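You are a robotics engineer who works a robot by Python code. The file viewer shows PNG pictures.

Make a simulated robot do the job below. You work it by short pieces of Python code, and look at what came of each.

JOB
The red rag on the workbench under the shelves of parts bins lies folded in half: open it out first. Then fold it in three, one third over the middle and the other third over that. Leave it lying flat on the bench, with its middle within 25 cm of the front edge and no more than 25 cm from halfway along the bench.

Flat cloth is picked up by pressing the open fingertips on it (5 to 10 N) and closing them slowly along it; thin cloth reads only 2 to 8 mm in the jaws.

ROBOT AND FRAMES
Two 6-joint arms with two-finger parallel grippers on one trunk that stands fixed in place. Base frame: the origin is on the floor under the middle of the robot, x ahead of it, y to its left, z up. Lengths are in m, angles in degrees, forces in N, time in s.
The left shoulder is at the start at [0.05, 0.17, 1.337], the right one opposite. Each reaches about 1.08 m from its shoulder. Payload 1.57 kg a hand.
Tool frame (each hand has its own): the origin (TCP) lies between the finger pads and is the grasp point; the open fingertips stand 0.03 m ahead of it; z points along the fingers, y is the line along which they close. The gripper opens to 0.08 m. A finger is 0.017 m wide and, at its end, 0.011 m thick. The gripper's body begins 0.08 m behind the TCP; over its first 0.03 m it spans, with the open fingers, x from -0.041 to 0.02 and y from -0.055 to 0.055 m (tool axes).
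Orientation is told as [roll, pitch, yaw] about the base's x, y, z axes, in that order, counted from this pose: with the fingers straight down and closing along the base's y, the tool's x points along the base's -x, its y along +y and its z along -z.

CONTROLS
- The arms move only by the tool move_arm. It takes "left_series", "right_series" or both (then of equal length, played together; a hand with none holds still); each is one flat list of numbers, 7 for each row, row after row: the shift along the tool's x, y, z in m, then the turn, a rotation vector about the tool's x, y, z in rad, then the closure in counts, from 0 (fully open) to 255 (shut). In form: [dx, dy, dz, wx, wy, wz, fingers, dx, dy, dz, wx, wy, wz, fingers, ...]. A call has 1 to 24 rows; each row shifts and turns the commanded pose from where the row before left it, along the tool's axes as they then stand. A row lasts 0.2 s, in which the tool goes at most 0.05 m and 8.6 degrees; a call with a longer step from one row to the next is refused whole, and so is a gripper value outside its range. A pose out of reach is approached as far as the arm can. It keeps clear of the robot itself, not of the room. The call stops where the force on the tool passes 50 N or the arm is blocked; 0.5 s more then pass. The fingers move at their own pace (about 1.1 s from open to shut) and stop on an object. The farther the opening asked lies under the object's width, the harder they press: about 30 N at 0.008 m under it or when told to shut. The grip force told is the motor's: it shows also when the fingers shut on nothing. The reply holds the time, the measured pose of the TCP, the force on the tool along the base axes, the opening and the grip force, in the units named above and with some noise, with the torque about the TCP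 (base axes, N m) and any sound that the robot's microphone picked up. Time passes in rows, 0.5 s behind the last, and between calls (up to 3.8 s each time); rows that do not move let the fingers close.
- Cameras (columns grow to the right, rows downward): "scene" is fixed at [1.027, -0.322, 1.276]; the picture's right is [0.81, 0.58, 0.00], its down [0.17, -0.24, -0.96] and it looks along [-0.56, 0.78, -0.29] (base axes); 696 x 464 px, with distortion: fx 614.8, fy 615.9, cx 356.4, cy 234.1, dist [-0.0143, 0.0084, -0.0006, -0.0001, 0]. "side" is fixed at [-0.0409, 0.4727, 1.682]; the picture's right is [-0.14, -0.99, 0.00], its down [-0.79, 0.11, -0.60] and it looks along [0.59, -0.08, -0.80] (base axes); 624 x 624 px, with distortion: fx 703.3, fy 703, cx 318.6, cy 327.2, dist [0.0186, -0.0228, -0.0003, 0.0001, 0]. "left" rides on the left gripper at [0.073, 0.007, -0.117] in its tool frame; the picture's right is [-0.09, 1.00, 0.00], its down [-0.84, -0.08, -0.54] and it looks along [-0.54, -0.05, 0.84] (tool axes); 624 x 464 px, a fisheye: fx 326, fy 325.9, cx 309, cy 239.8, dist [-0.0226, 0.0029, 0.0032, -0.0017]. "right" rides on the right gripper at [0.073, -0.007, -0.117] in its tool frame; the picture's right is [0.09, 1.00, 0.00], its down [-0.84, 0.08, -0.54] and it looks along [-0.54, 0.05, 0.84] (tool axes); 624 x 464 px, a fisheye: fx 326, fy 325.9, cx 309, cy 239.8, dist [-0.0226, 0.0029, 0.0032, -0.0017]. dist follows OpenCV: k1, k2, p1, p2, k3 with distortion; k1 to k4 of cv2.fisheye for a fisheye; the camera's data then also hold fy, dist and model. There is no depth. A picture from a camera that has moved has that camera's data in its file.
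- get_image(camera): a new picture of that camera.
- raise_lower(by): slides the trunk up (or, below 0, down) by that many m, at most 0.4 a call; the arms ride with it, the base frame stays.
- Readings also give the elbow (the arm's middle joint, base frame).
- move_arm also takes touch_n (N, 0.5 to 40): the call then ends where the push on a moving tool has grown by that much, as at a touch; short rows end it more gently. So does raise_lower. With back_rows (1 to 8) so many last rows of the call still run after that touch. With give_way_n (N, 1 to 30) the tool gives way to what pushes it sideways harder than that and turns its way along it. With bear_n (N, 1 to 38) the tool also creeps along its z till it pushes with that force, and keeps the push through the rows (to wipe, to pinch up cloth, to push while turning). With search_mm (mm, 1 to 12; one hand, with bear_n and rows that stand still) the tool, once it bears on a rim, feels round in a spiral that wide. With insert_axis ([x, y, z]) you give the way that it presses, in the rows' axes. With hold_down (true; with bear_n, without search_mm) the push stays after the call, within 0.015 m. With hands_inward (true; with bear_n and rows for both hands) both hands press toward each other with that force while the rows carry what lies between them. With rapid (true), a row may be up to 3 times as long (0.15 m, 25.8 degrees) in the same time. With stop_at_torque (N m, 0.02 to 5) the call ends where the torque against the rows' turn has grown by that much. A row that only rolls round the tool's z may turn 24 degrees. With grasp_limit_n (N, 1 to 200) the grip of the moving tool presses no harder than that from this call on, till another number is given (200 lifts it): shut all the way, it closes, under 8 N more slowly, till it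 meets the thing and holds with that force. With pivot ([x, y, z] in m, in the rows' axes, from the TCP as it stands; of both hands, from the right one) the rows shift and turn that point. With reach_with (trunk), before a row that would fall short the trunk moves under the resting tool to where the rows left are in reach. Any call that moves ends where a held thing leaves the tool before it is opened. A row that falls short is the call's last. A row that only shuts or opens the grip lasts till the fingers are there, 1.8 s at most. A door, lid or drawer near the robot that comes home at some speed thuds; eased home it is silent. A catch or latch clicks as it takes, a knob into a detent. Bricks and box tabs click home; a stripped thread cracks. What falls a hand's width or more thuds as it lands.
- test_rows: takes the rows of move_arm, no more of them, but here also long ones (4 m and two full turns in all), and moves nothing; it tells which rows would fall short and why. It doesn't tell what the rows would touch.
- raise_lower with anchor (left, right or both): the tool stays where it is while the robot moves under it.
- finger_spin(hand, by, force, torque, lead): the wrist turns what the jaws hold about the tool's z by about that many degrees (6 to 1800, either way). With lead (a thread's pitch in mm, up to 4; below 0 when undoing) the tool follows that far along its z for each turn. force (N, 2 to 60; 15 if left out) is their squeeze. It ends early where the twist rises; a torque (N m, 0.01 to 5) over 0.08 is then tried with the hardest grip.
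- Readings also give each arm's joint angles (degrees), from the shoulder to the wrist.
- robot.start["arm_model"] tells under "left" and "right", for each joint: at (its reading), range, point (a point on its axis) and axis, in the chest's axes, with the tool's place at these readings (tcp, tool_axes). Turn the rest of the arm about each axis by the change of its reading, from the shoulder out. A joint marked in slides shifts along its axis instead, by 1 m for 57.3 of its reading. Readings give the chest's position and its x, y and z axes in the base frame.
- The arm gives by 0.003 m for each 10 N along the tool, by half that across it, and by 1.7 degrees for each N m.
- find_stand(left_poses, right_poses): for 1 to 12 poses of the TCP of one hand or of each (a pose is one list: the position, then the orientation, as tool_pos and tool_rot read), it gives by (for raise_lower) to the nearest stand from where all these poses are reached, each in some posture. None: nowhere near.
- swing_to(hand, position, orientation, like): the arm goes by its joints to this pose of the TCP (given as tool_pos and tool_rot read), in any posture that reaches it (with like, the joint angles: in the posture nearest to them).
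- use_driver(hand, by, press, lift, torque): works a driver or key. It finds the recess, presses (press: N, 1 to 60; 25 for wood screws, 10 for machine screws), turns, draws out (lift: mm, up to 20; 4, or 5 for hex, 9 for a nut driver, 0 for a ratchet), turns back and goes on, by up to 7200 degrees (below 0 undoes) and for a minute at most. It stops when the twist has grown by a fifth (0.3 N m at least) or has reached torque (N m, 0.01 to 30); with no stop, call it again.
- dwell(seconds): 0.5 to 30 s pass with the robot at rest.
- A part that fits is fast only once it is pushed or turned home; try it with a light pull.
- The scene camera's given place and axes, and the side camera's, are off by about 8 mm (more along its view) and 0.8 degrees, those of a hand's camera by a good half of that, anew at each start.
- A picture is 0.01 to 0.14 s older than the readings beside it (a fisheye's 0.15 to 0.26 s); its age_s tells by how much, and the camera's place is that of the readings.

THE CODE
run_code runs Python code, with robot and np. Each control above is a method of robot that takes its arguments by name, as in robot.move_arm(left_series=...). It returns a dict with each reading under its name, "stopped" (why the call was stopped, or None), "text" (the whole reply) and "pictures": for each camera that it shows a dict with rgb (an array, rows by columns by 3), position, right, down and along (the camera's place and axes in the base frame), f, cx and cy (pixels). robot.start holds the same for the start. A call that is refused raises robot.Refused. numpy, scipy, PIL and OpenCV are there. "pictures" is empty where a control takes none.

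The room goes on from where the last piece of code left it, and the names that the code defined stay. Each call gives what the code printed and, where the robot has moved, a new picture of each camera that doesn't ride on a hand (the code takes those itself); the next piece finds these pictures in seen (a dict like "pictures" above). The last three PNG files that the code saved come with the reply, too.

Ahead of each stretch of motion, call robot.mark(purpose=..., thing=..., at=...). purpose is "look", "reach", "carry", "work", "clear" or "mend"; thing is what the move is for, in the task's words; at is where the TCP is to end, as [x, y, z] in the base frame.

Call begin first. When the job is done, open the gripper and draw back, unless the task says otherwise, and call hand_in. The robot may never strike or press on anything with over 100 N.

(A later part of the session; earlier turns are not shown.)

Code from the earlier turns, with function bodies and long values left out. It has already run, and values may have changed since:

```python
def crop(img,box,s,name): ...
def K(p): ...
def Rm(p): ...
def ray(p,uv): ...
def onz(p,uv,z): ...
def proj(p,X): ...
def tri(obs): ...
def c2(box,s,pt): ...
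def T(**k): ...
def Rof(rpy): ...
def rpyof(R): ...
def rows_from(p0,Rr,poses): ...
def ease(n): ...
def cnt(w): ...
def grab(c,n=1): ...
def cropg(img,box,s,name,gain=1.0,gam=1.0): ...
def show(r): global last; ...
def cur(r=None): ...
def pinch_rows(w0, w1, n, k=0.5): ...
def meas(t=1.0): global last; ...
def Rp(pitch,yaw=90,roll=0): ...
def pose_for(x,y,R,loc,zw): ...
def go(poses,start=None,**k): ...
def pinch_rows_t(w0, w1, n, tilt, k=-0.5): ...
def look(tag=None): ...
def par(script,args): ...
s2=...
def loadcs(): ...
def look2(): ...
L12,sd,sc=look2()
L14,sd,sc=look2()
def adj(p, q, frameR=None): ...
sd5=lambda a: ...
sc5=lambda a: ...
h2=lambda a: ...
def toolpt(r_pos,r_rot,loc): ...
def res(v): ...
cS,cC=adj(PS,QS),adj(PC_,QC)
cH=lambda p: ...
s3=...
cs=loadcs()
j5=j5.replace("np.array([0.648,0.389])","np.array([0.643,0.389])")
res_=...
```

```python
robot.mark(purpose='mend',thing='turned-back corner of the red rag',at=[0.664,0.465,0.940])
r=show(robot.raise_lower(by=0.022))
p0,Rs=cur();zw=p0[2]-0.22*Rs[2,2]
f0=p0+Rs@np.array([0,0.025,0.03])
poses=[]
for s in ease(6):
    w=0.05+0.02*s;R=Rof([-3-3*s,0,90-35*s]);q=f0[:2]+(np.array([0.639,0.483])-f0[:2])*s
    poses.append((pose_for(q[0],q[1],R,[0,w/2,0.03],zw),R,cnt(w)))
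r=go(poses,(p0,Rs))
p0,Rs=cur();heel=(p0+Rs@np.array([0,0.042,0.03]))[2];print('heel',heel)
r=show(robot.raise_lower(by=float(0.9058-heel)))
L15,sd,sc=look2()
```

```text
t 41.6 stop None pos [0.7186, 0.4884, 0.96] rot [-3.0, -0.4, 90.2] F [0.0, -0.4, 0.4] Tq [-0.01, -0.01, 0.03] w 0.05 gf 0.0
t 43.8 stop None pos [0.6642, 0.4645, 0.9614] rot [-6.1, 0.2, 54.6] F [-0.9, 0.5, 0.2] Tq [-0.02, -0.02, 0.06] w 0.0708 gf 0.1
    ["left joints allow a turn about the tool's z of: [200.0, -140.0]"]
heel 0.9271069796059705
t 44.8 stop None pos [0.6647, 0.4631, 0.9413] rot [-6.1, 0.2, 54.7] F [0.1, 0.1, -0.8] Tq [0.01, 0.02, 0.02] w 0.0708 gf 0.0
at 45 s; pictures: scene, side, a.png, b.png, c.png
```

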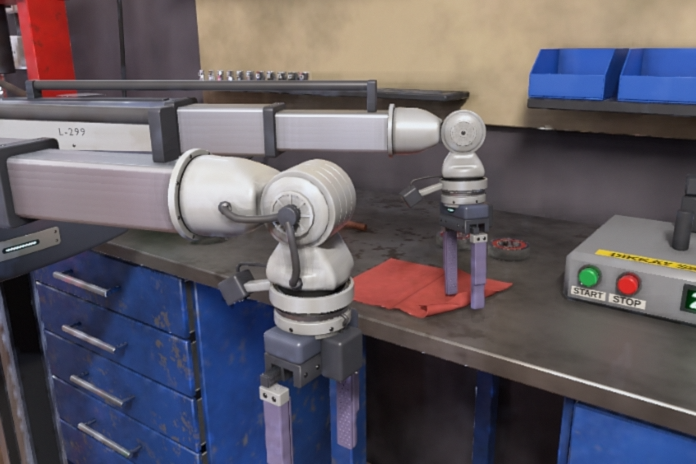

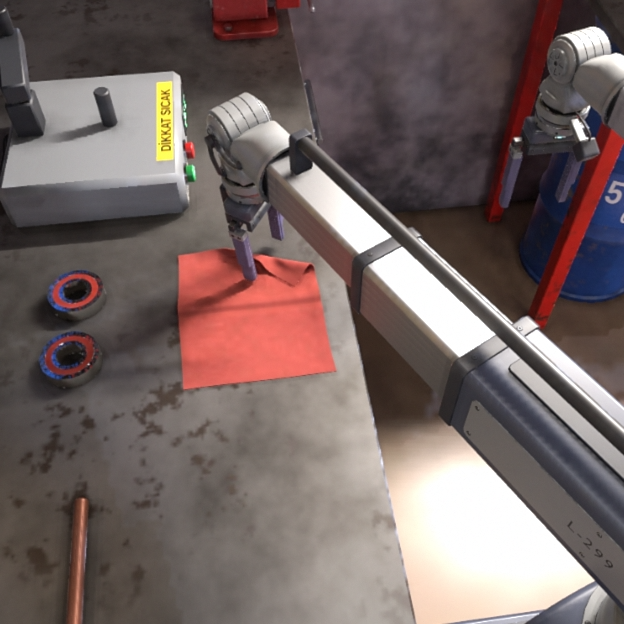

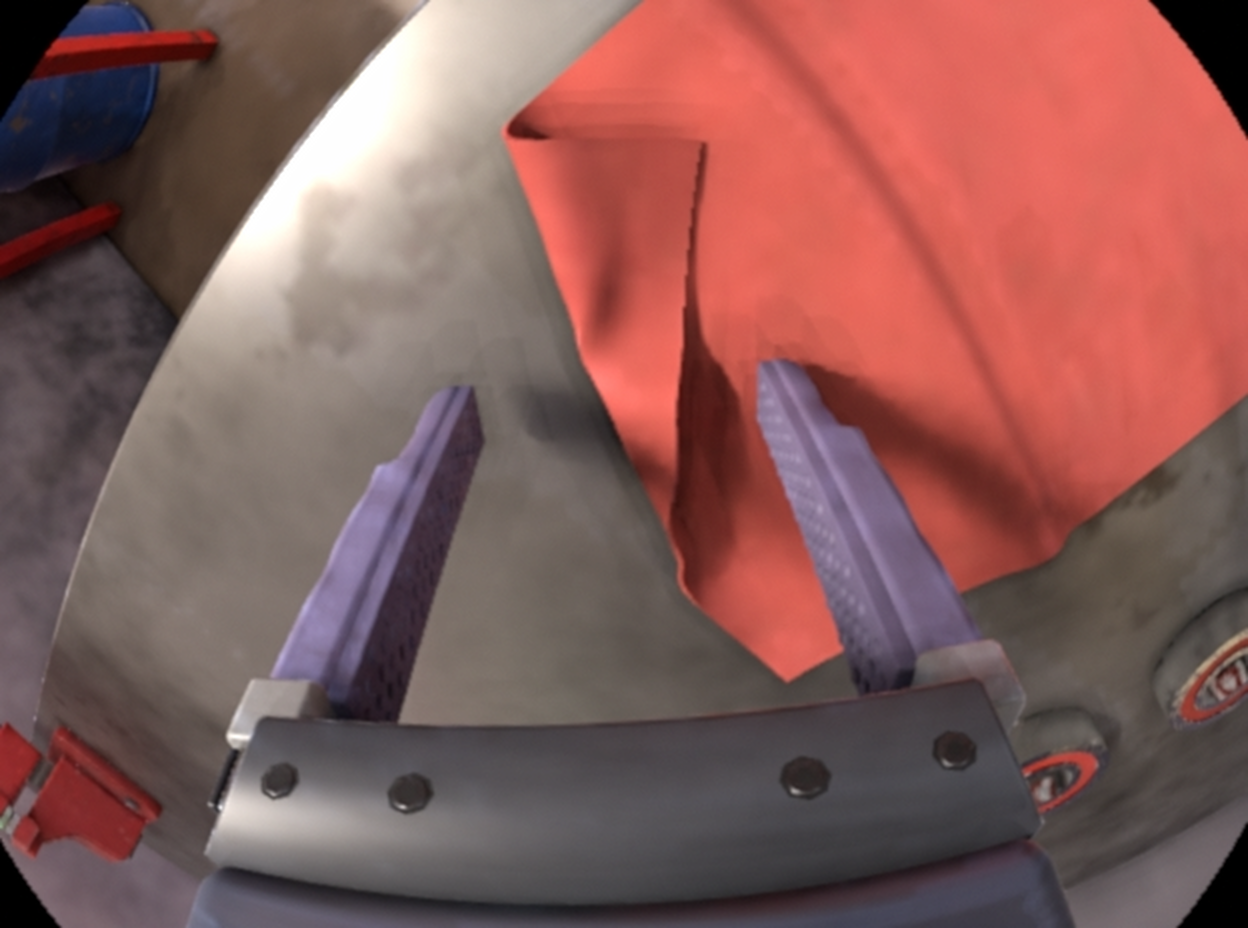

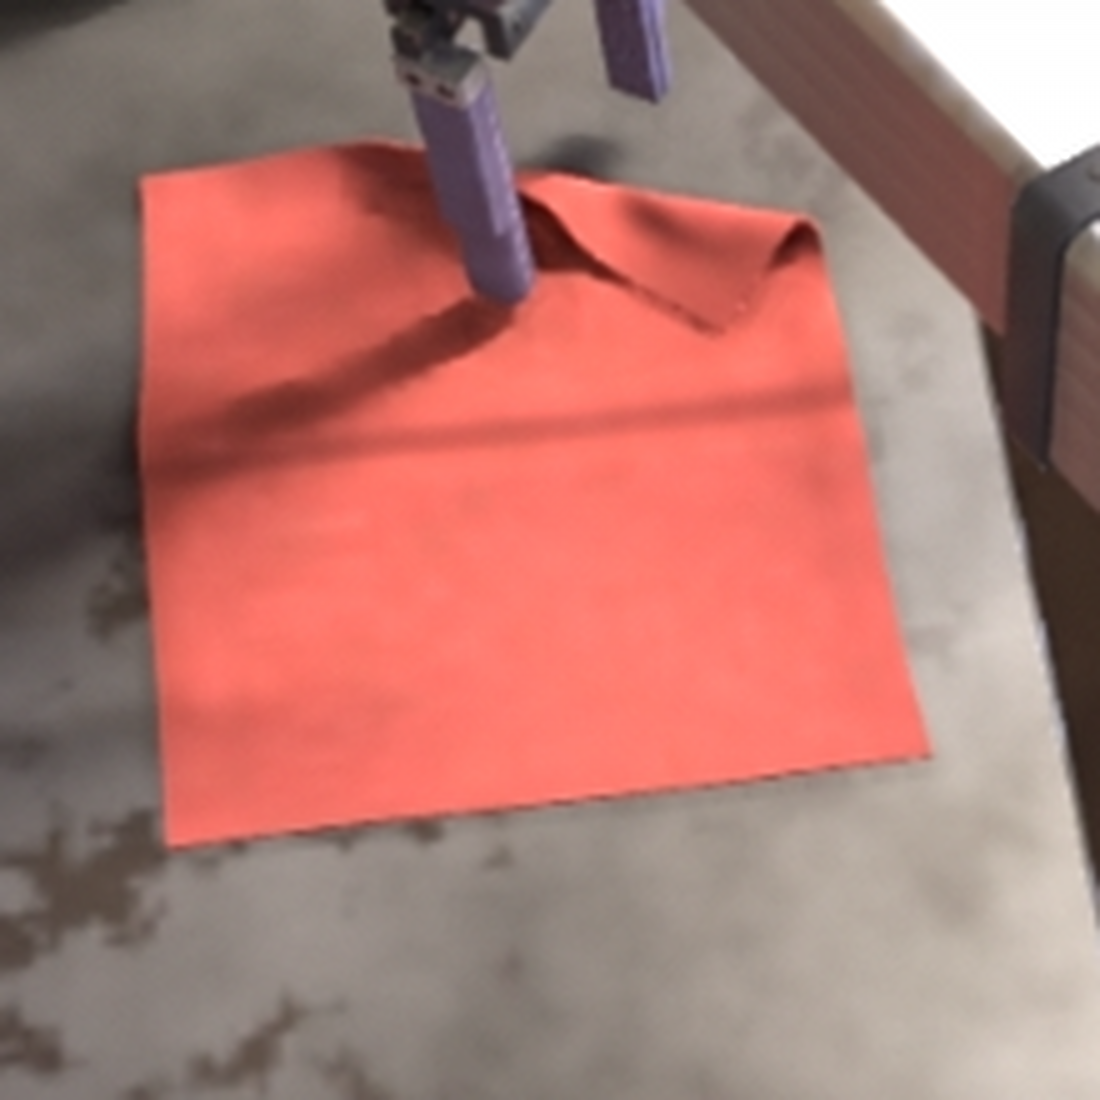

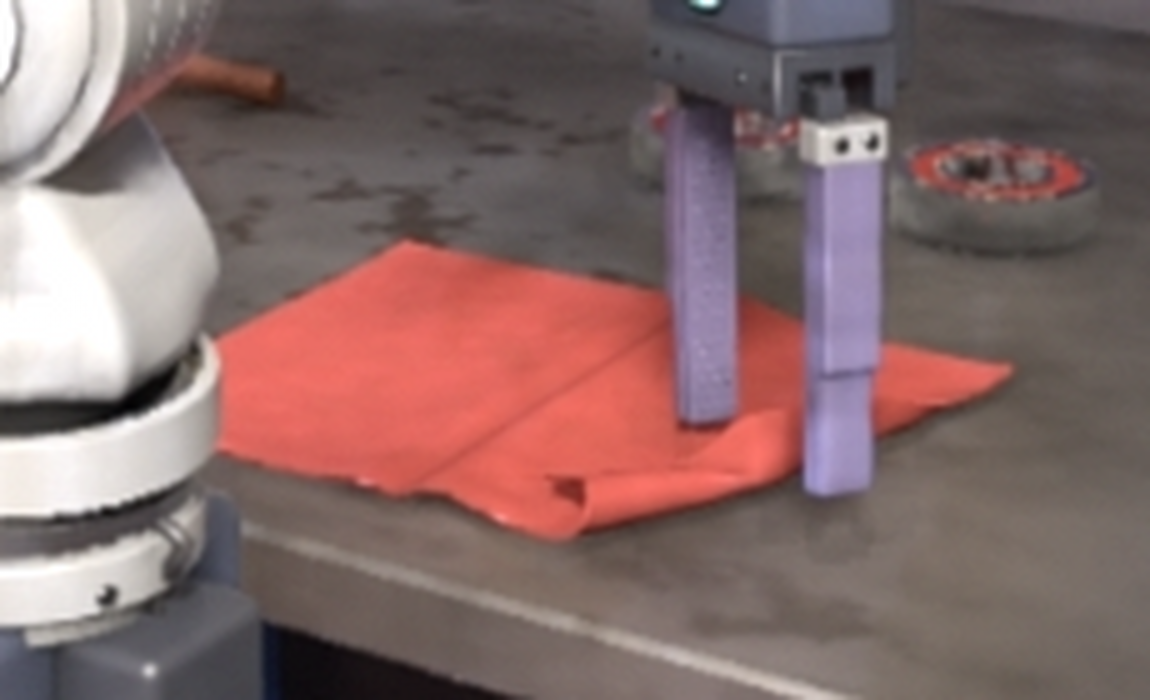

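```python
robot.mark(purpose='mend',thing='turned-back corner of the red rag',at=[0.70,0.435,0.941])
p0,Rs=cur()
d=np.array([0.038,-0.027,0])
poses=[(p0+d*s,Rs,cnt(0.07)) for s in np.arange(1,8)/7]
r=go(poses,(p0,Rs))
L16,sd,sc=look2()
```

```text
t 46.5 stop None pos [0.7038, 0.4385, 0.9415] rot [-6.1, 0.2, 54.7] F [-0.5, 0.4, -0.2] Tq [0.02, 0.01, -0.01] w 0.0708 gf 0.1
    ["left joints allow a turn about the tool's z of: [200.0, -140.0]"]
at 47 s; pictures: scene, side, a.png, b.png, c.png
```

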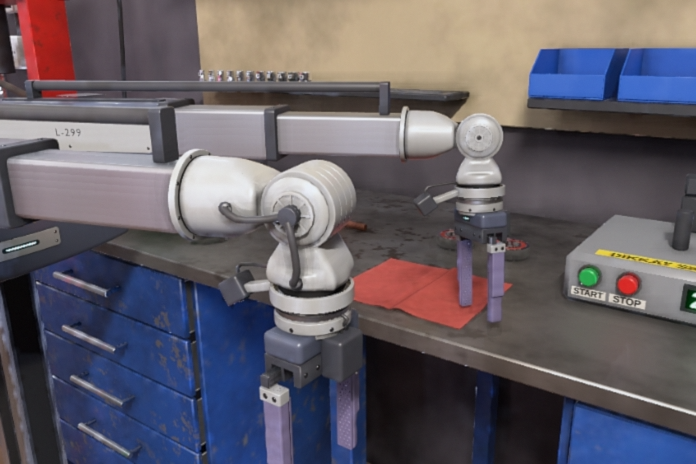

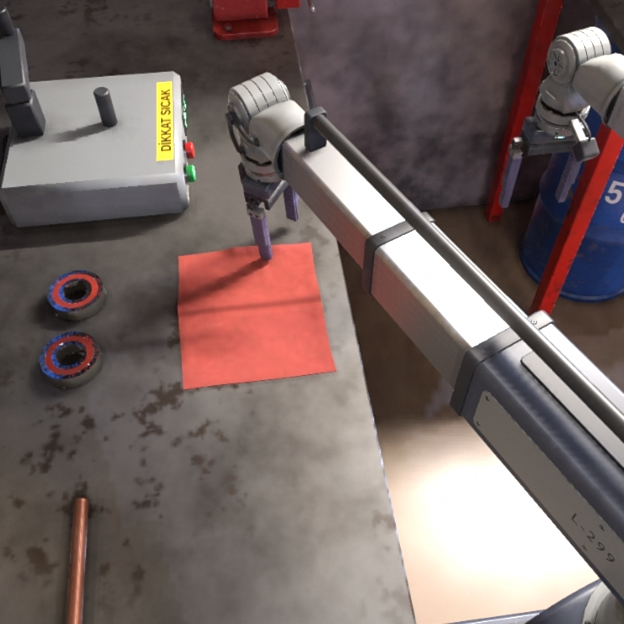

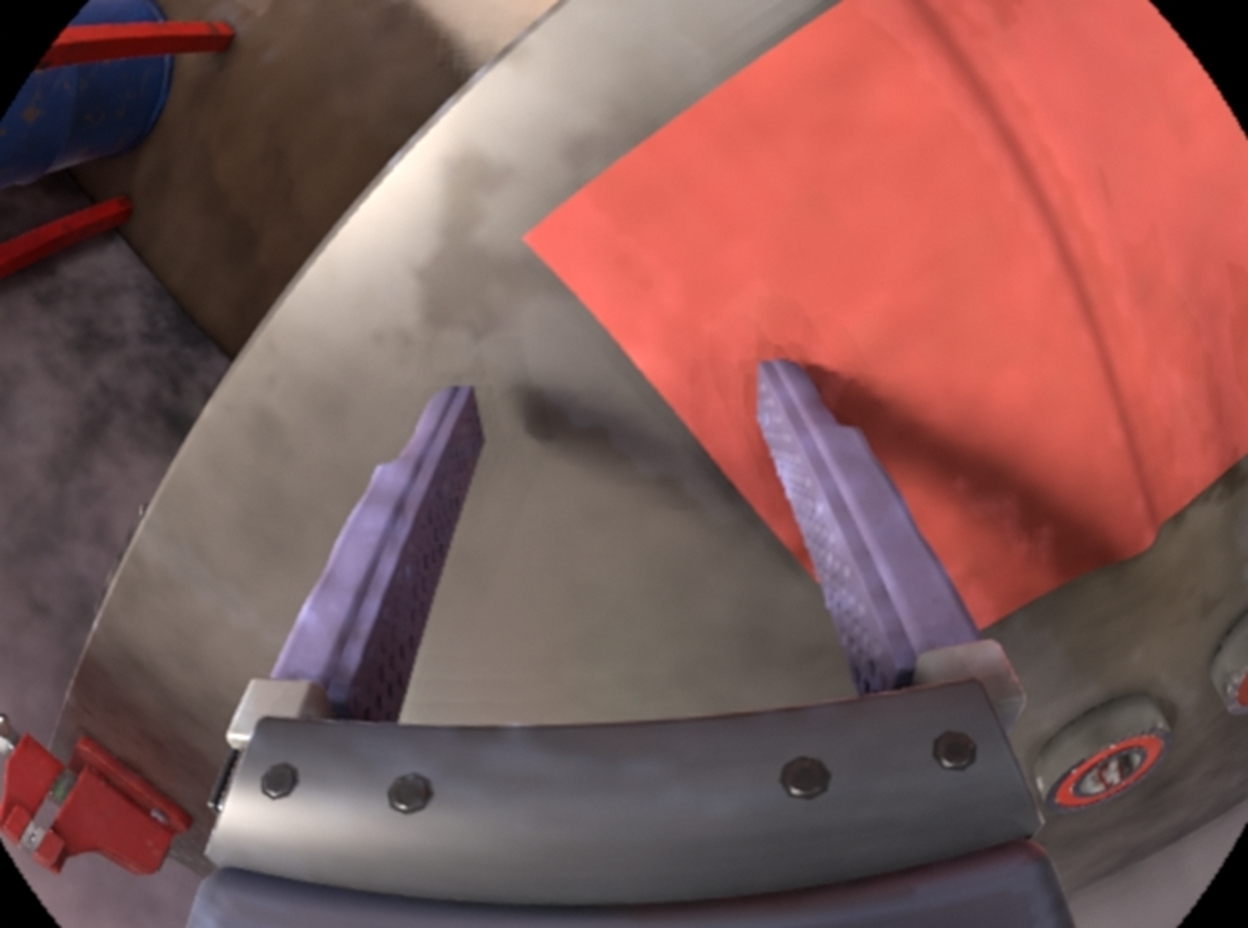

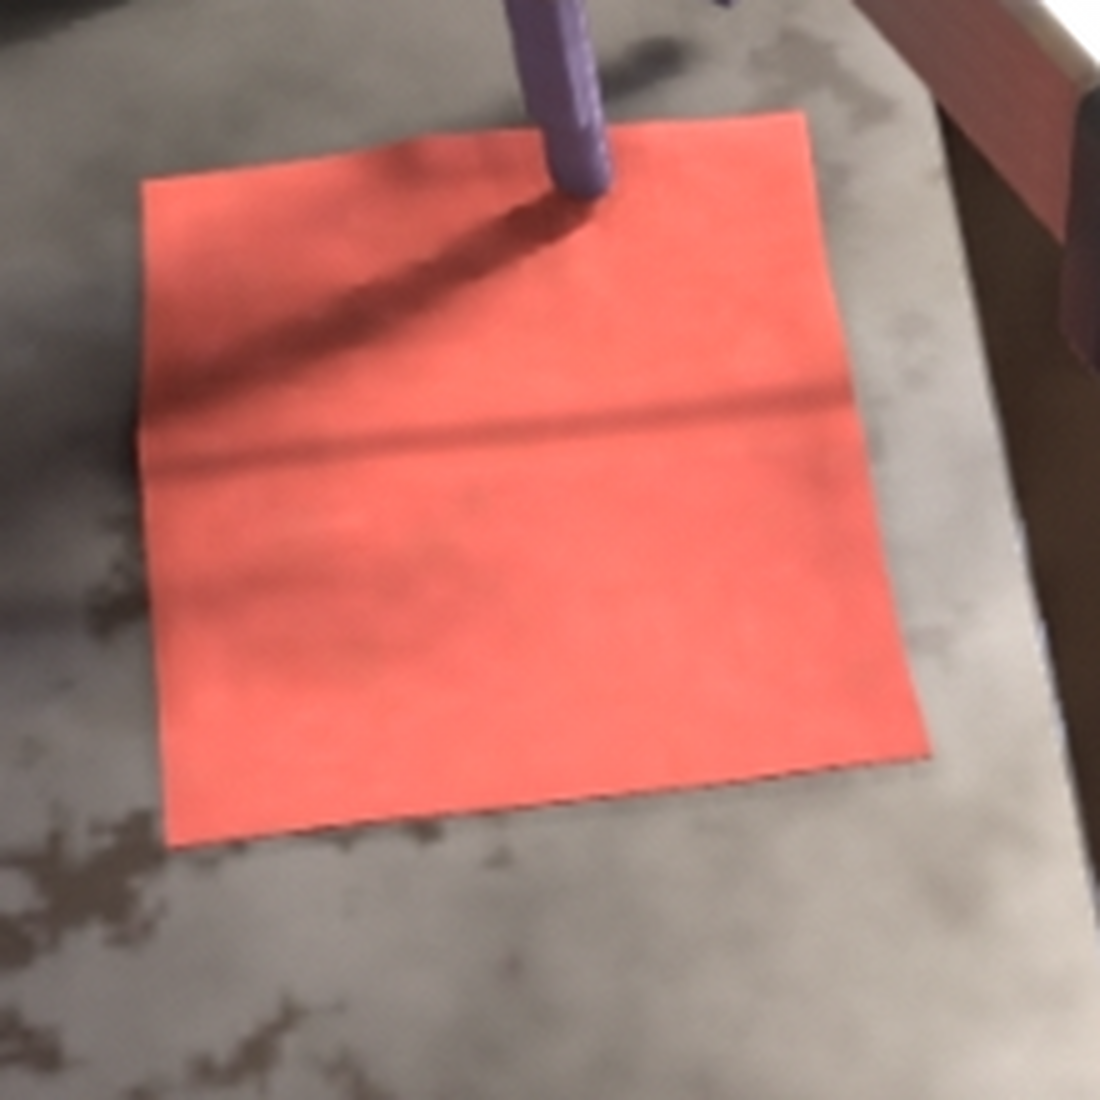

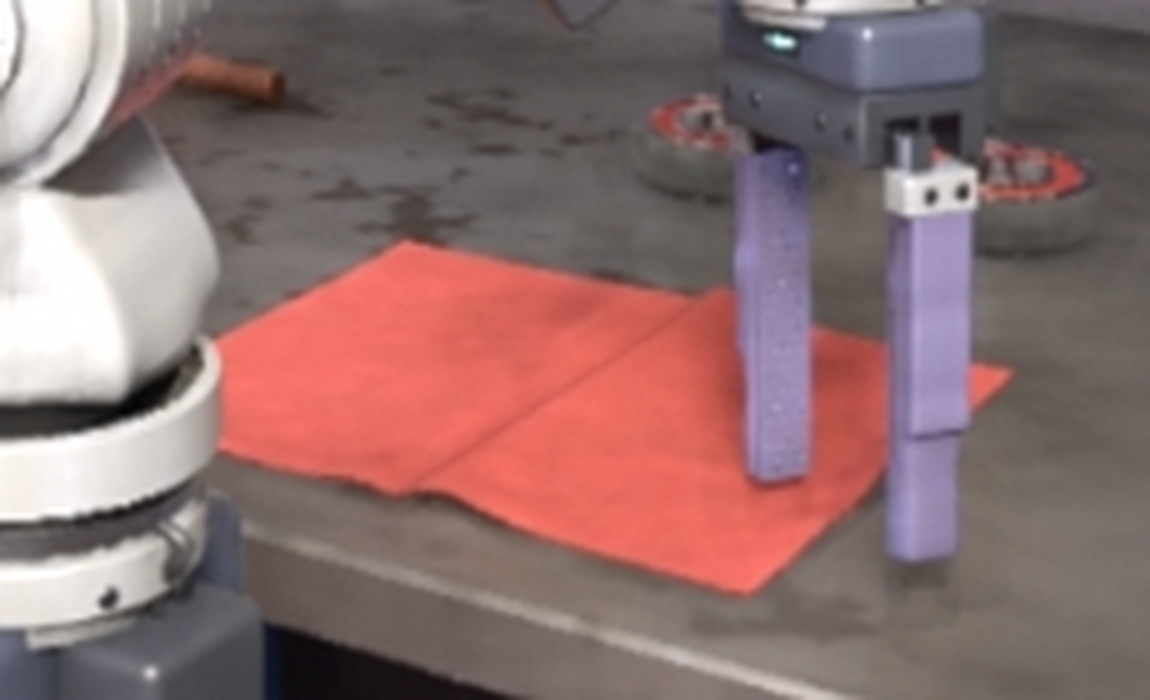

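```python
print('corners',onz(cS,[sd5(a) for a in [(932,756),(167,848),(140,183),(804,111)]],0.900))
s4=s3.replace("t=s.k*((l-s.l0)+0.3*dt*np.einsum('ij,ij->i',s.D@v,e))",
 "dl=l-s.l0;t=s.k*(np.where(dl>0,dl,dl*s.kc)+0.3*dt*np.einsum('ij,ij->i',s.D@v,e))")
s4=s4.replace("E=np.vstack(e);","s.kc=np.concatenate([np.full(len(a),kk) for a,kk in zip(e,[0.3,0.3,0.02,0.02])]);E=np.vstack(e);")
s4=s4.replace("1.0*C.T@C","1.6*C.T@C")
open('cs.py','w').write(s4);cs=loadcs()
open('j7.py','w').write(r'''
import sys,copy,pickle,numpy as np,cs
out=[]
for Lb,ty,kf,sh in eval(sys.argv[1]):
    c=cs.folded(Lb=Lb,ty=ty,kf=kf,sh=sh,nx=25,ny=21,Lx=0.238,Ly=0.2,dt=3.3e-4,mut=0.4,muc=0.8,d=0.0016);c.rho=0.003
    lp=c.x[:,2].max();x00=c.x[c.I[-1,10],0]
    jj,xc=cs.pleat(c,4,0.6,z0=0.002);c.run(0.2);a=c.x[c.I[0,0]].copy()-[x00,0,0];sideh=c.x[c.I[:8,0],2].max()
    kw=dict(size=(300,220),sc=1000,cen=(0.12,0,0))
    out+=[cs.draw(c,None,'top',**kw)]
    h=(np.array([xc,0,0.004]),cs.HR(3),0.008);c.grasp(h,jj)
    keys=[[xc+a_,0,b,t,0.008] for a_,b,t in [[0,.004,3],[0,.019,3],[.016,.03,17],[.05,.042,25],[.095,.041,24],[.138,.027,14],[.163,.019,0]]]
    c.run(1.8,cs.path(keys));c.run(0.2,cs.path([keys[-1]]*2))
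    print(Lb,ty,kf,sh,'loop',round(lp,4),'corner after pinch',np.round(a,4),round(sideh,4),'| after swing',np.round(c.x[c.I[0,0]]-[xc+.163,0,0],4),'side nose',np.round(c.x[c.I[:,0]].max(0)-[xc+.163,0,0],4))
    out+=[cs.draw(c,None,'top',**kw),cs.draw(c,None,'obl',**kw)]
    k=keys[-1];k1=[k[0],0,0.009,0,0.008];c.run(0.2,cs.path([k,k1]));c.held=None
    k2=[k[0]+0.034,0,0.010,-3,0.05];k3=[k2[0]+0.034]+k2[1:];c.run(0.5,cs.path([k1,k2]));c.run(0.2,cs.path([k2,k2]));out+=[cs.draw(c,None,'top',**kw)]
    c.run(0.5,cs.path([k2,k3]));c.run(0.3);out+=[cs.draw(c,None,'top',**kw)]
pickle.dump(out,open(sys.argv[2],'wb'))
''')
res_=par('j7.py',['[(0.008,0,0,0.2),(0.011,0,0,0.2),(0.014,0,0,0.2)]','[(0.008,0.2,3,0.2),(0.011,0.2,2,0.2),(0.010,0.2,2,0.04)]'])
cs.sheet(res_[0]+res_[1],5,'a.png')
print('real: corner after pinch (0.0027,-0.0895); after swing', np.array([0.6015,0.5638,0.9044])-[0.6525,0.489,0.9], onz(cH(L12),h2([(767,90)]),0.903)-[0.6525,0.489,0.9], onz(cH(L12),h2([(607,12)]),0.91)-[0.6525,0.489,0.9])
```

```text
corners [[0.4607 0.3886 0.9   ]
 [0.462  0.5888 0.9   ]
 [0.697  0.5905 0.9   ]
 [0.6964 0.3907 0.9   ]]
0.008 0 0 0.2 loop 0.0029 corner after pinch [-0.0005 -0.0879  0.0016] 0.0016 | after swing [-0.0762 -0.0273  0.0016] side nose [-0.0385 -0.0273  0.0106]
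0.011 0 0 0.2 loop 0.0083 corner after pinch [ 0.0003 -0.0904  0.0016] 0.0016 | after swing [-0.0754 -0.0284  0.0016] side nose [-0.0383 -0.0284  0.0119]
0.014 0 0 0.2 loop 0.0129 corner after pinch [-0.0005 -0.0896  0.0016] 0.0026 | after swing [-0.0657 -0.0625  0.0016] side nose [-0.0198 -0.0625  0.0113]
 
0.008 0.2 3 0.2 loop 0.0031 corner after pinch [ 0.0001 -0.0873  0.0016] 0.0016 | after swing [-0.077  -0.0281  0.0016] side nose [-0.0384 -0.0281  0.0101]
0.011 0.2 2 0.2 loop 0.0063 corner after pinch [ 0.     -0.0905  0.0016] 0.0016 | after swing [-0.0664 -0.0546  0.0016] side nose [-0.0241 -0.0546  0.0109]
0.01 0.2 2 0.04 loop 0.0055 corner after pinch [ 0.0003 -0.088   0.0016] 0.0016 | after swing [-0.0775 -0.0214  0.0016] side nose [-0.047  -0.0214  0.0094]
 
real: corner after pinch (0.0027,-0.0895); after swing [-0.051   0.0748  0.0044] [[-0.0433 -0.0749  0.003 ]] [[-0.0072 -0.096   0.01  ]]
at 47 s; pictures: a.png
```

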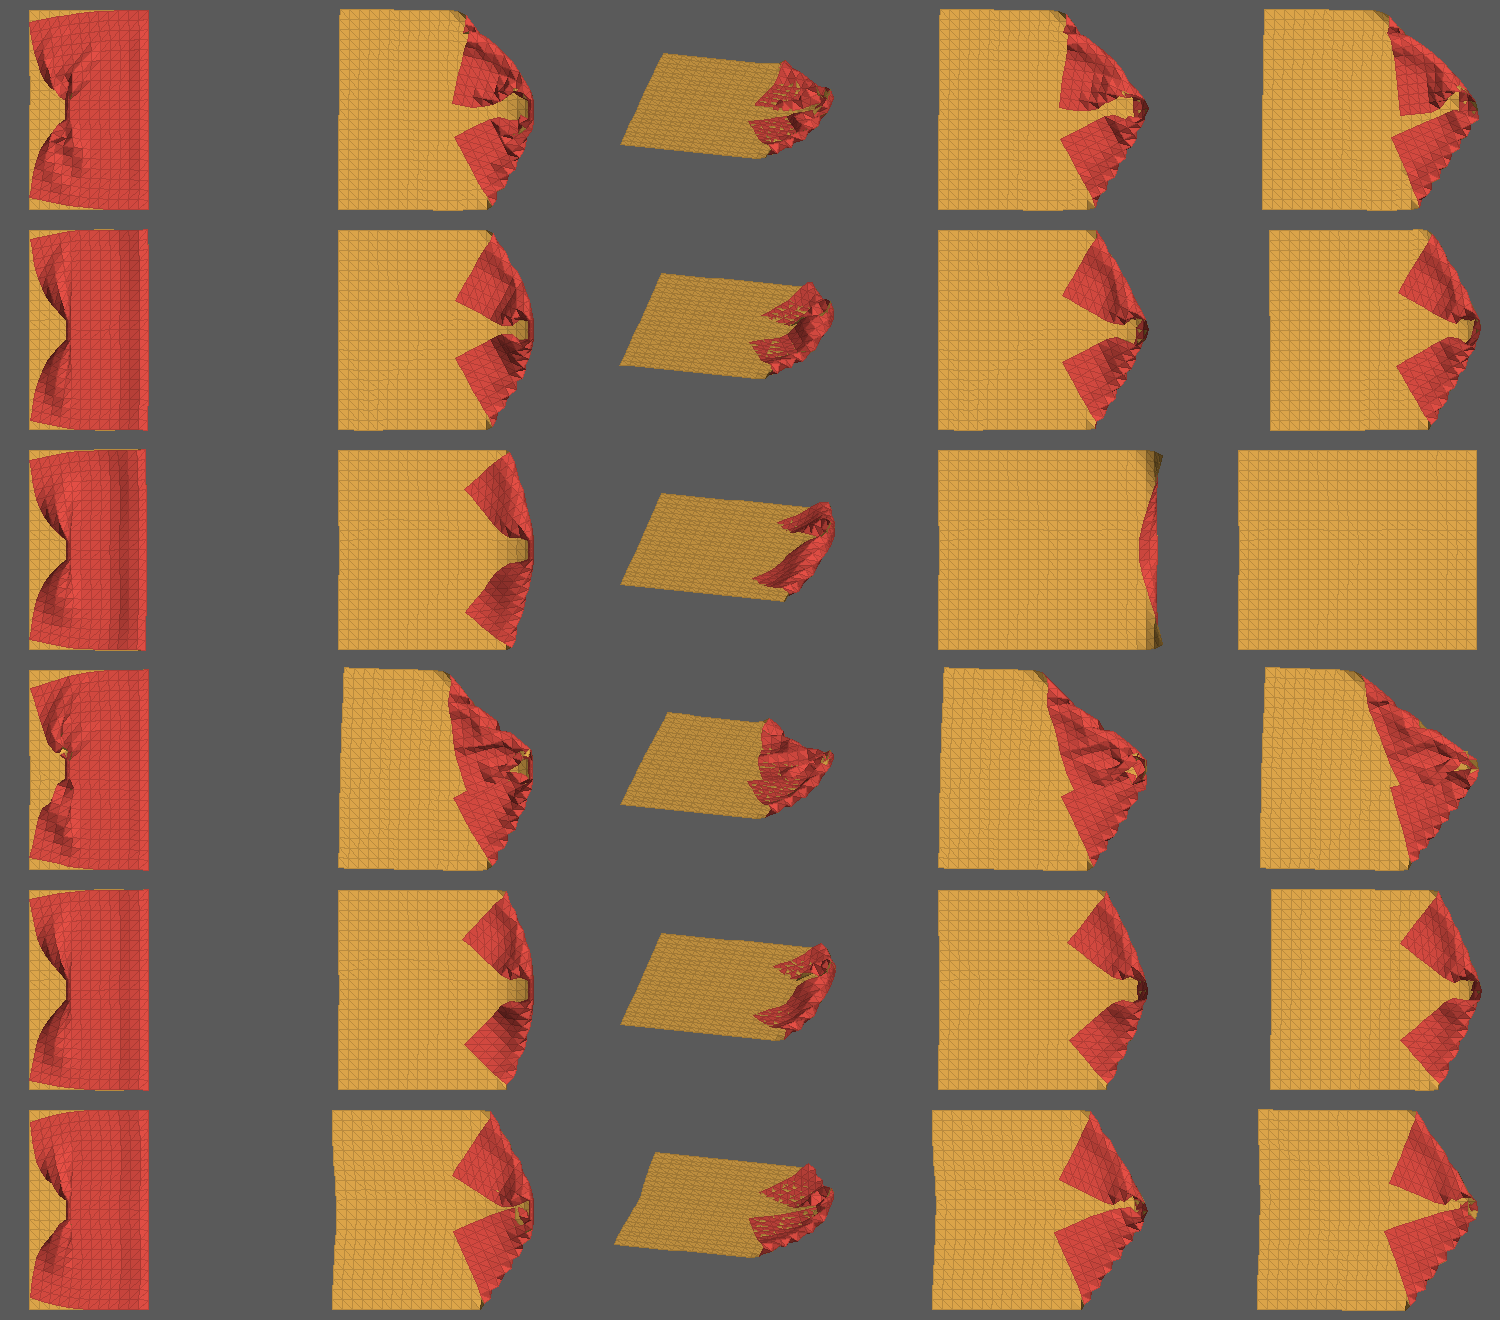

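```python
s5=s4.replace("kf=2.0,ty=0.15)","kf=2.0,ty=0.15,cs_=0.3,cd_=0.02)").replace("[0.3,0.3,0.02,0.02]","[cs_,cs_,cd_,cd_]")
open('cs.py','w').write(s5);cs=loadcs()
j7=open('j7.py').read().replace("for Lb,ty,kf,sh in","for Lb,ty,kf,sh,cs_,cd_,muc in").replace("sh=sh,","sh=sh,cs_=cs_,cd_=cd_,").replace("muc=0.8","muc=muc")
open('j7.py','w').write(j7)
res_=par('j7.py',['[(0.014,0.25,3,0.2,0.5,0.05,0.5),(0.012,0.3,3,0.3,1,0.15,0.5),(0.010,0.3,3,0.15,1,1,0.8)]','[(0.012,0.15,2,0.3,1,0.3,0.8),(0.013,0.3,4,0.3,1,0.1,0.3),(0.011,0.3,4,0.3,1,0.3,0.4)]'])
cs.sheet(res_[0]+res_[1],5,'a.png')
```

```text
0.014 0.25 3 0.2 loop 0.0073 corner after pinch [-0.     -0.0902  0.0016] 0.0019 | after swing [-0.049  -0.0806  0.0021] side nose [-0.0087 -0.0806  0.0151]
0.012 0.3 3 0.3 loop 0.0065 corner after pinch [ 0.0003 -0.091   0.0016] 0.0017 | after swing [-0.0517 -0.0779  0.0019] side nose [-0.0094 -0.0779  0.0123]
0.01 0.3 3 0.15 loop 0.0053 corner after pinch [ 0.0003 -0.0918  0.0016] 0.0017 | after swing [-0.0481 -0.0799  0.0015] side nose [-0.0059 -0.0799  0.0115]
 
0.012 0.15 2 0.3 loop 0.0075 corner after pinch [ 0.0005 -0.0916  0.0016] 0.0017 | after swing [-0.048  -0.0799  0.0015] side nose [-0.0058 -0.0799  0.0117]
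0.013 0.3 4 0.3 loop 0.0066 corner after pinch [ 0.0001 -0.0907  0.0016] 0.0018 | after swing [-0.0527 -0.0778  0.0025] side nose [-0.0103 -0.0778  0.013 ]
0.011 0.3 4 0.3 loop 0.0058 corner after pinch [ 0.0002 -0.0912  0.0016] 0.0016 | after swing [-0.0492 -0.0794  0.0017] side nose [-0.0073 -0.0794  0.0131]
at 47 s; pictures: a.png
```

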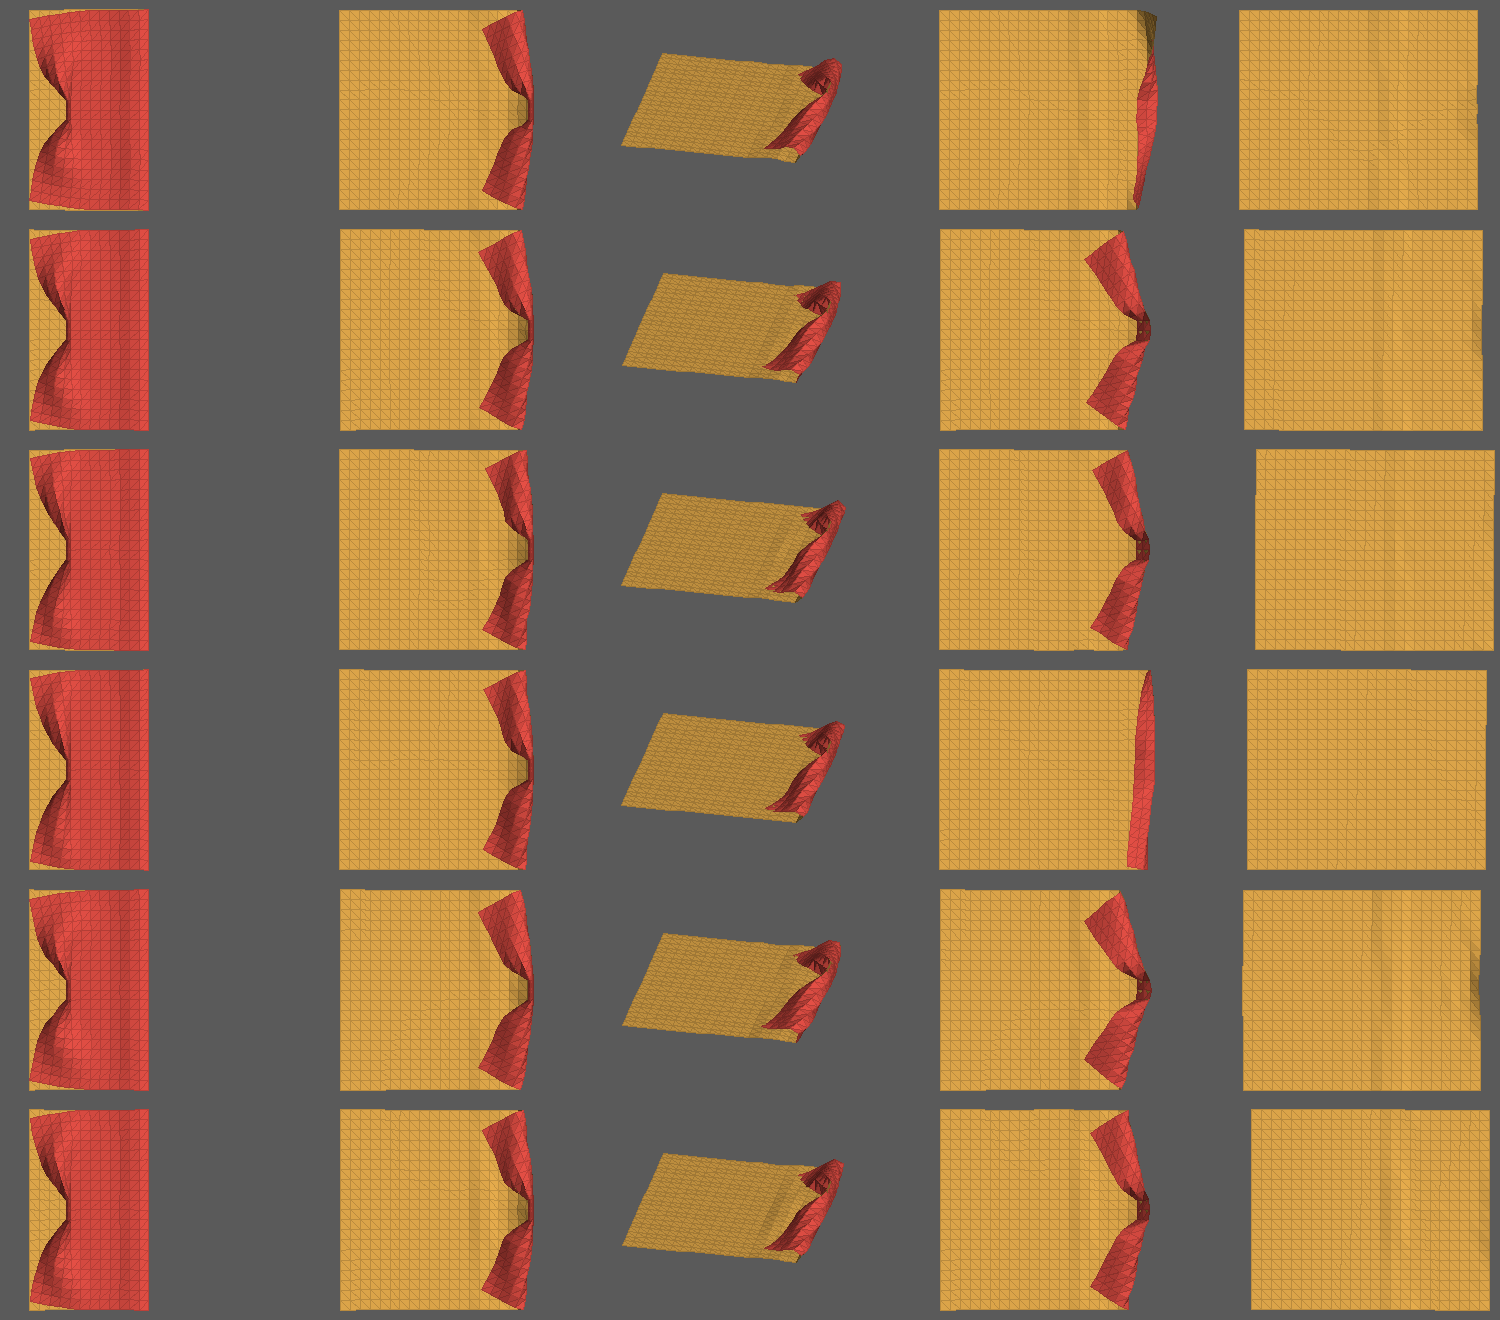

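```python
open('fl.py','w').write(r'''
import sys,copy,pickle,numpy as np,cs
M={1:dict(Lb=0.012,ty=0.3,kf=3,sh=0.3,cs_=1,cd_=0.12,muc=0.6),2:dict(Lb=0.012,ty=0.2,kf=2.5,sh=0.25,cs_=0.7,cd_=0.06,muc=0.7),3:dict(Lb=0.014,ty=0.25,kf=3,sh=0.2,cs_=0.5,cd_=0.05,muc=0.5),4:dict(Lb=0.010,ty=0.3,kf=3,sh=0.15,cs_=1,cd_=1,muc=0.8)}
def new(m):
    c=cs.Cloth(nx=25,ny=21,Lx=0.238,Ly=0.2,dt=3.3e-4,mut=0.4,d=0.0016,**M[m]);c.rho=0.003;return c
def perp(c,js=(10,),n=2,rows=(0,1),T=0.5):
    ii=np.concatenate([c.I[list(rows)][:,[j-n,j+n]].ravel() for j in js]);x0=c.x[ii].copy()
    yc=np.concatenate([np.full(2*len(rows),c.x[c.I[rows[0],j],1]) for j in js]);x1=x0.copy();x1[:,1]=yc+0.002*np.sign(x0[:,1]-yc)
    for j in js: c.v[c.I[list(rows)][:,j-n+1:j+n].ravel(),2]+=0.25
    N=int(T/c.dt)
    for i in range(N):
        tg=x0+(x1-x0)*(i+1)/N;c.held=(ii,lambda h,tg=tg:tg);c.step()
    mid=np.concatenate([c.I[list(rows)][:,j-n+1:j+n].ravel() for j in js]);jj=np.r_[ii,mid];x1=c.x[jj].copy();x2=x1.copy()
    ym=np.concatenate([np.tile(c.x[c.I[rows[0],[j-n,j+n]],1].mean()+0.002*np.sign(np.arange(-n+1,n)),len(rows)) for j in js]);x2[len(ii):,1]=ym
    for i in range(300):
        tg=x1+(x2-x1)*(i+1)/300;c.held=(jj,lambda h,tg=tg:tg);c.step()
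    c.run(0.1);return jj
def plen(keys):
    K=np.array(keys);return np.maximum(np.linalg.norm(np.diff(K[:,:3],axis=0),axis=1)/0.12,np.abs(np.diff(K[:,3]))/90)+0.03
def play(c,keys,yaw):
    for a,b,T in zip(keys[:-1],keys[1:],plen(keys)): c.run(T,cs.path([a,b],yaw))
kw=dict(size=(300,220),sc=1000,cen=(0.12,0,0))
def rep(c): return np.round(1000*np.r_[c.x[c.I[0,[0,10,20]],0],c.x[c.I[:,0],0].min(),c.x[c.I[:,20],0].min(),c.x[c.I[-1,10],0],c.x[:,2].max()]).astype(int)
''')
open('j8.py','w').write(r'''
from fl import *
out=[]
for m,n,t0,t1,H,xe in eval(sys.argv[1]):
    c=new(m);jj=perp(c,n=n);x0=0.004
    h=(np.array([x0,0,0.004]),cs.HR(t0,0),0.008);c.grasp(h,jj)
    F=(x0+xe)/2;L=F-x0
    keys=[[F-L*np.cos(a),0,0.004+H*np.sin(a)+0.012*a/np.pi,t0+(t1-t0)*min(1,a/np.pi*1.6),0.008] for a in np.linspace(0,np.pi,9)]
    play(c,keys[:4],0);x1=c.x.copy();play(c,keys[3:6],0);x15=c.x.copy();play(c,keys[5:],0);x2=c.x.copy();c.held=None;k=keys[-1]
    play(c,[k,k[:4]+[0.03]],0);c.run(0.2,cs.path([k[:4]+[0.03]]*2,0));play(c,[k[:4]+[0.03],[k[0]+0.03,0,k[2]+0.03,k[3],0.03]],0);c.run(0.3)
    print(m,n,t0,t1,H,xe,rep(c))
    out+=[cs.draw(c,x1,'obl',**kw),cs.draw(c,x15,'obl',**kw),cs.draw(c,x2,'obl',**kw),cs.draw(c,None,'top',**kw)]
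pickle.dump(out,open(sys.argv[2],'wb'))
''')
res_=par('j8.py',['[(1,2,0,0,0.04,0.145),(1,2,0,25,0.04,0.145),(1,2,0,25,0.07,0.145),(1,2,0,60,0.06,0.145),(1,2,-45,25,0.03,0.145)]','[(1,1,0,25,0.04,0.145),(1,1,0,25,0.07,0.145),(1,1,0,60,0.06,0.145),(2,2,0,25,0.06,0.145),(2,2,0,60,0.06,0.145)]'])
cs.sheet(res_[0],4,'a.png');cs.sheet(res_[1],4,'b.png')
```

```text
1 2 0 0 0.04 0.145 [108 160 110 108 109 241  35]
1 2 0 25 0.04 0.145 [ 83 131  79  83  79 238  37]
1 2 0 25 0.07 0.145 [ 91 150  89  91  89 234  38]
1 2 0 60 0.06 0.145 [120 191 111 114 111 256  31]
1 2 -45 25 0.03 0.145 [ 98 186 151  98 110 257  40]
 
1 1 0 25 0.04 0.145 [ 76 145  69  76  69 236  23]
1 1 0 25 0.07 0.145 [ 65 152  64  65  64 235  20]
1 1 0 60 0.06 0.145 [ 65 157  65  65  65 236  23]
2 2 0 25 0.06 0.145 [ 87 179  87  87  87 234  24]
2 2 0 60 0.06 0.145 [102 179 100 102 100 252  47]
at 47 s; pictures: a.png, b.png
```

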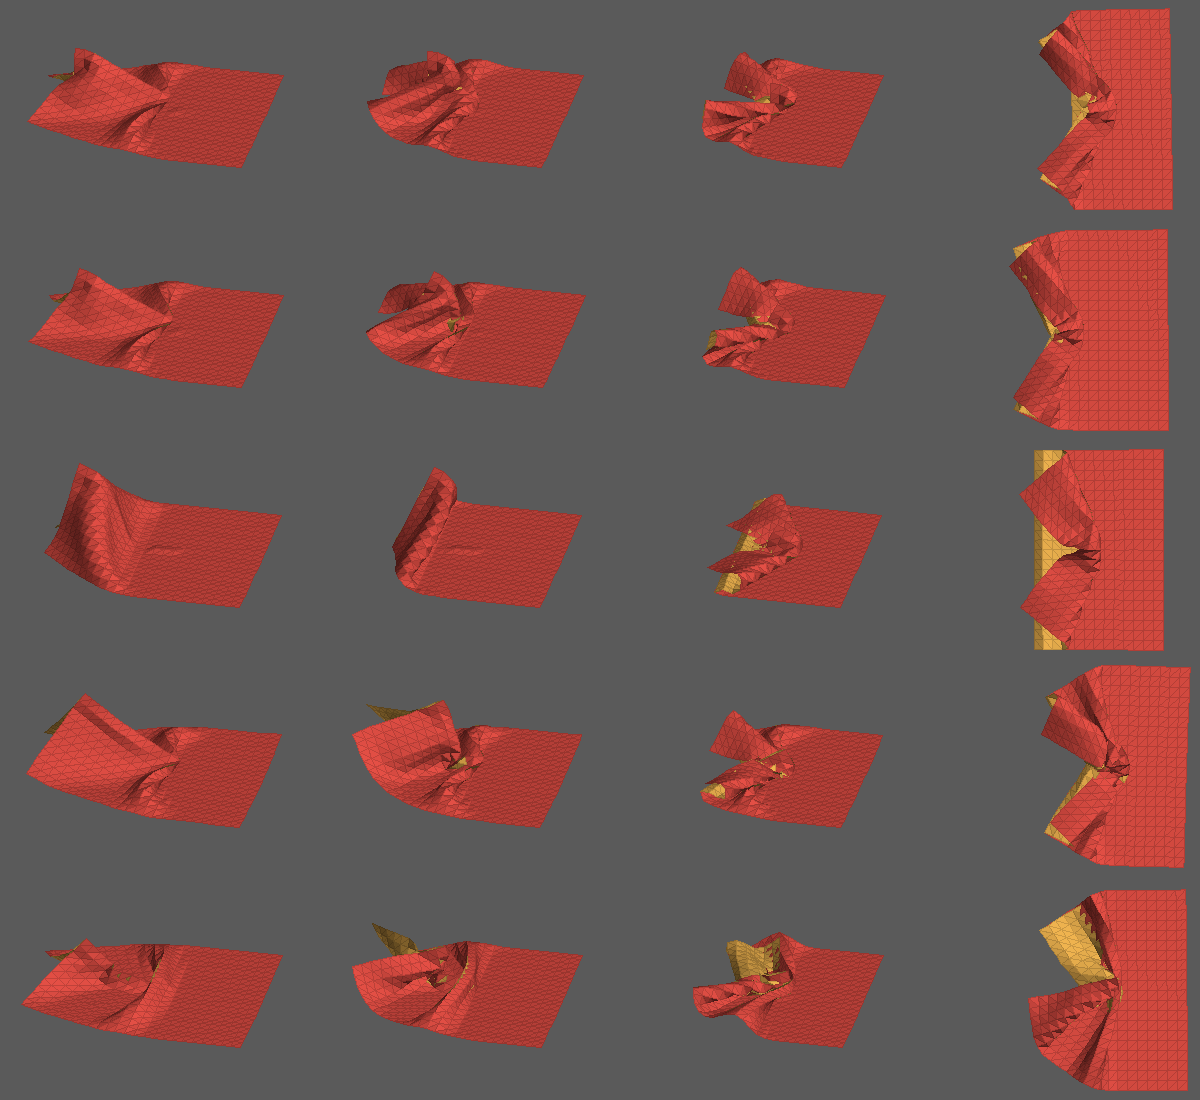

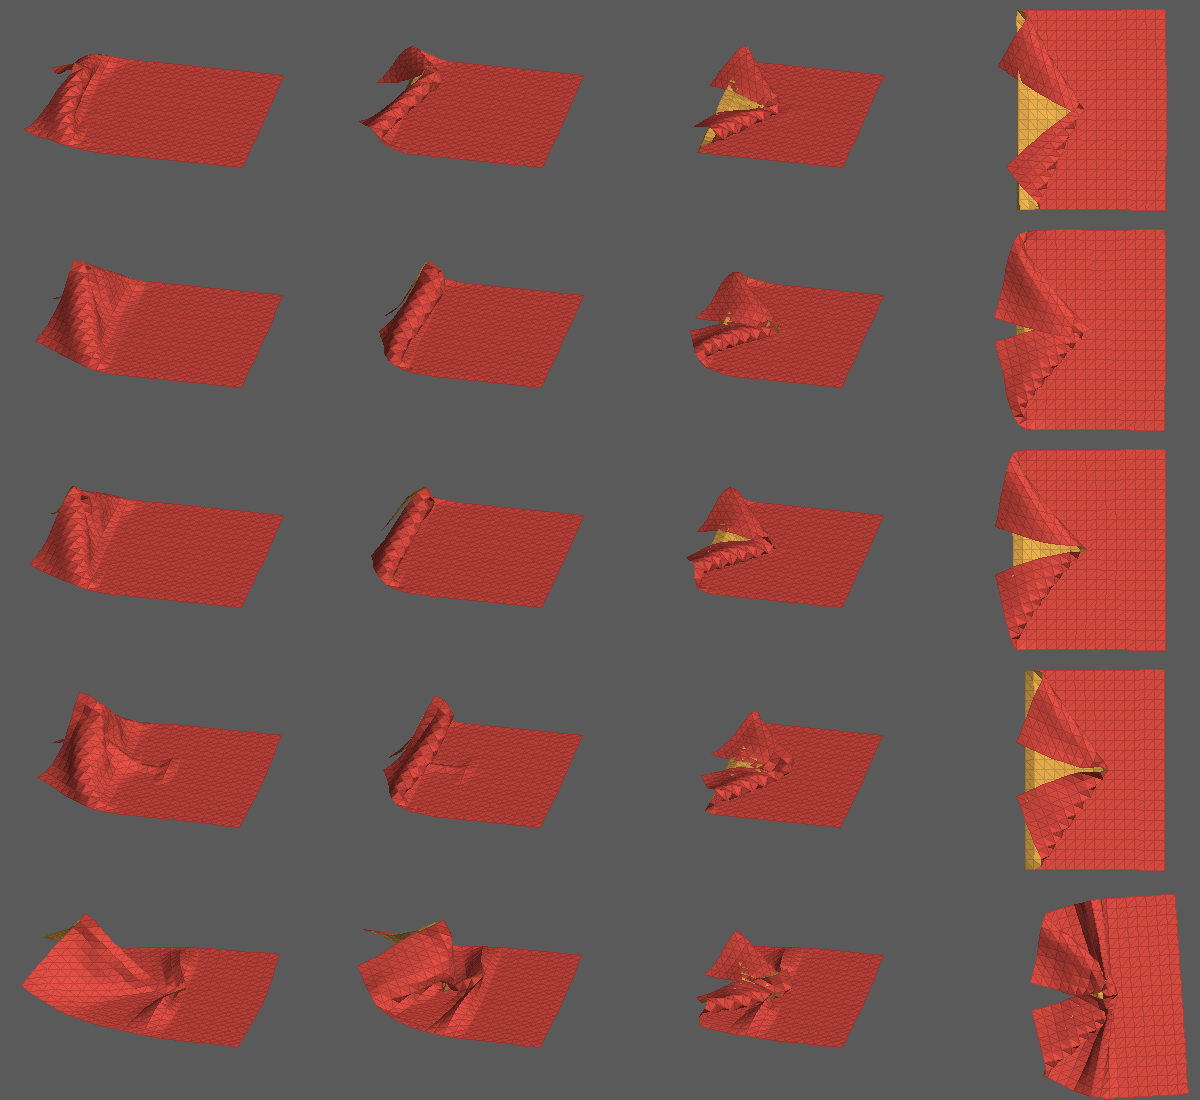

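```python
open('j9.py','w').write(r'''
from fl import *
out=[]
for m,nc,t1,H,xe,sweep in eval(sys.argv[1]):
    c=new(m);jj,x0=cs.pleat(c,nc,0.4);c.run(0.1)
    h=(np.array([x0,0,0.003]),cs.HR(0),0.008);c.grasp(h,jj)
    F=(x0+xe)/2;L=F-x0
    keys=[[F-L*np.cos(a),0,0.003+H*np.sin(a)+0.014*a/np.pi,t1*min(1,a/np.pi*2),0.008] for a in np.linspace(0,np.pi,9)]
    if sweep: keys[-2][3]=15;keys[-1][3]=0;keys[-1][2]=0.011
    play(c,keys[:5],90);x1=c.x.copy();play(c,keys[4:],90);x2=c.x.copy();c.held=None;k=keys[-1]
    if sweep:
        k2=[k[0]+0.026,0,k[2]+0.002,-3,0.05];k3=[k2[0]+0.035]+k2[1:];c.run(0.4,cs.path([k,k2]));x3=c.x.copy();c.run(0.5,cs.path([k2,k3]))
    else:
        k2=[k[0]+0.003,0,k[2]+0.005,k[3],0.022];c.run(0.3,cs.path([k,k2]));x3=c.x.copy();play(c,[k2,[k[0]+0.04,0,k[2]+0.025,k[3],0.022]],90)
    c.run(0.3)
    print(m,nc,t1,H,xe,sweep,rep(c))
    out+=[cs.draw(c,x1,'obl',**kw),cs.draw(c,x2,'obl',**kw),cs.draw(c,x3,'obl',**kw),cs.draw(c,None,'top',**kw)]
pickle.dump(out,open(sys.argv[2],'wb'))
''')
res_=par('j9.py',['[(1,3,25,0.03,0.125,1),(1,4,25,0.03,0.115,1),(1,2,25,0.03,0.135,1),(2,3,25,0.03,0.125,1),(1,3,25,0.06,0.125,1),(1,3,25,0.03,0.125,0)]','[(1,3,55,0.05,0.125,0),(1,4,55,0.04,0.115,0),(1,2,55,0.05,0.135,0),(2,3,55,0.05,0.125,0),(1,3,80,0.05,0.125,0),(2,3,80,0.05,0.125,0)]'])
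cs.sheet(res_[0],4,'a.png');cs.sheet(res_[1],4,'b.png')
```

```text
1 3 25 0.03 0.125 1 [108 116  98  79  79 238  39]
1 4 25 0.03 0.115 1 [ 91 131  91  90  90 238  28]
1 2 25 0.03 0.135 1 [150 151 150  80  79 238  11]
2 3 25 0.03 0.125 1 [ 73 115  72  73  72 238  19]
1 3 25 0.06 0.125 1 [100 154 100 100 100 238  18]
1 3 25 0.03 0.125 0 [ 86 107  84  79  79 238  23]
 
1 3 55 0.05 0.125 0 [ 70 117  70  70  70 238  23]
1 4 55 0.04 0.115 0 [ 75 115  75  75  75 238  22]
1 2 55 0.05 0.135 0 [155 155 155  79  79 238   8]
2 3 55 0.05 0.125 0 [ 55 118  55  55  55 238  23]
1 3 80 0.05 0.125 0 [157 157 157  79  79 238  10]
2 3 80 0.05 0.125 0 [ 68 156  68  68  68 238  18]
at 47 s; pictures: a.png, b.png
```

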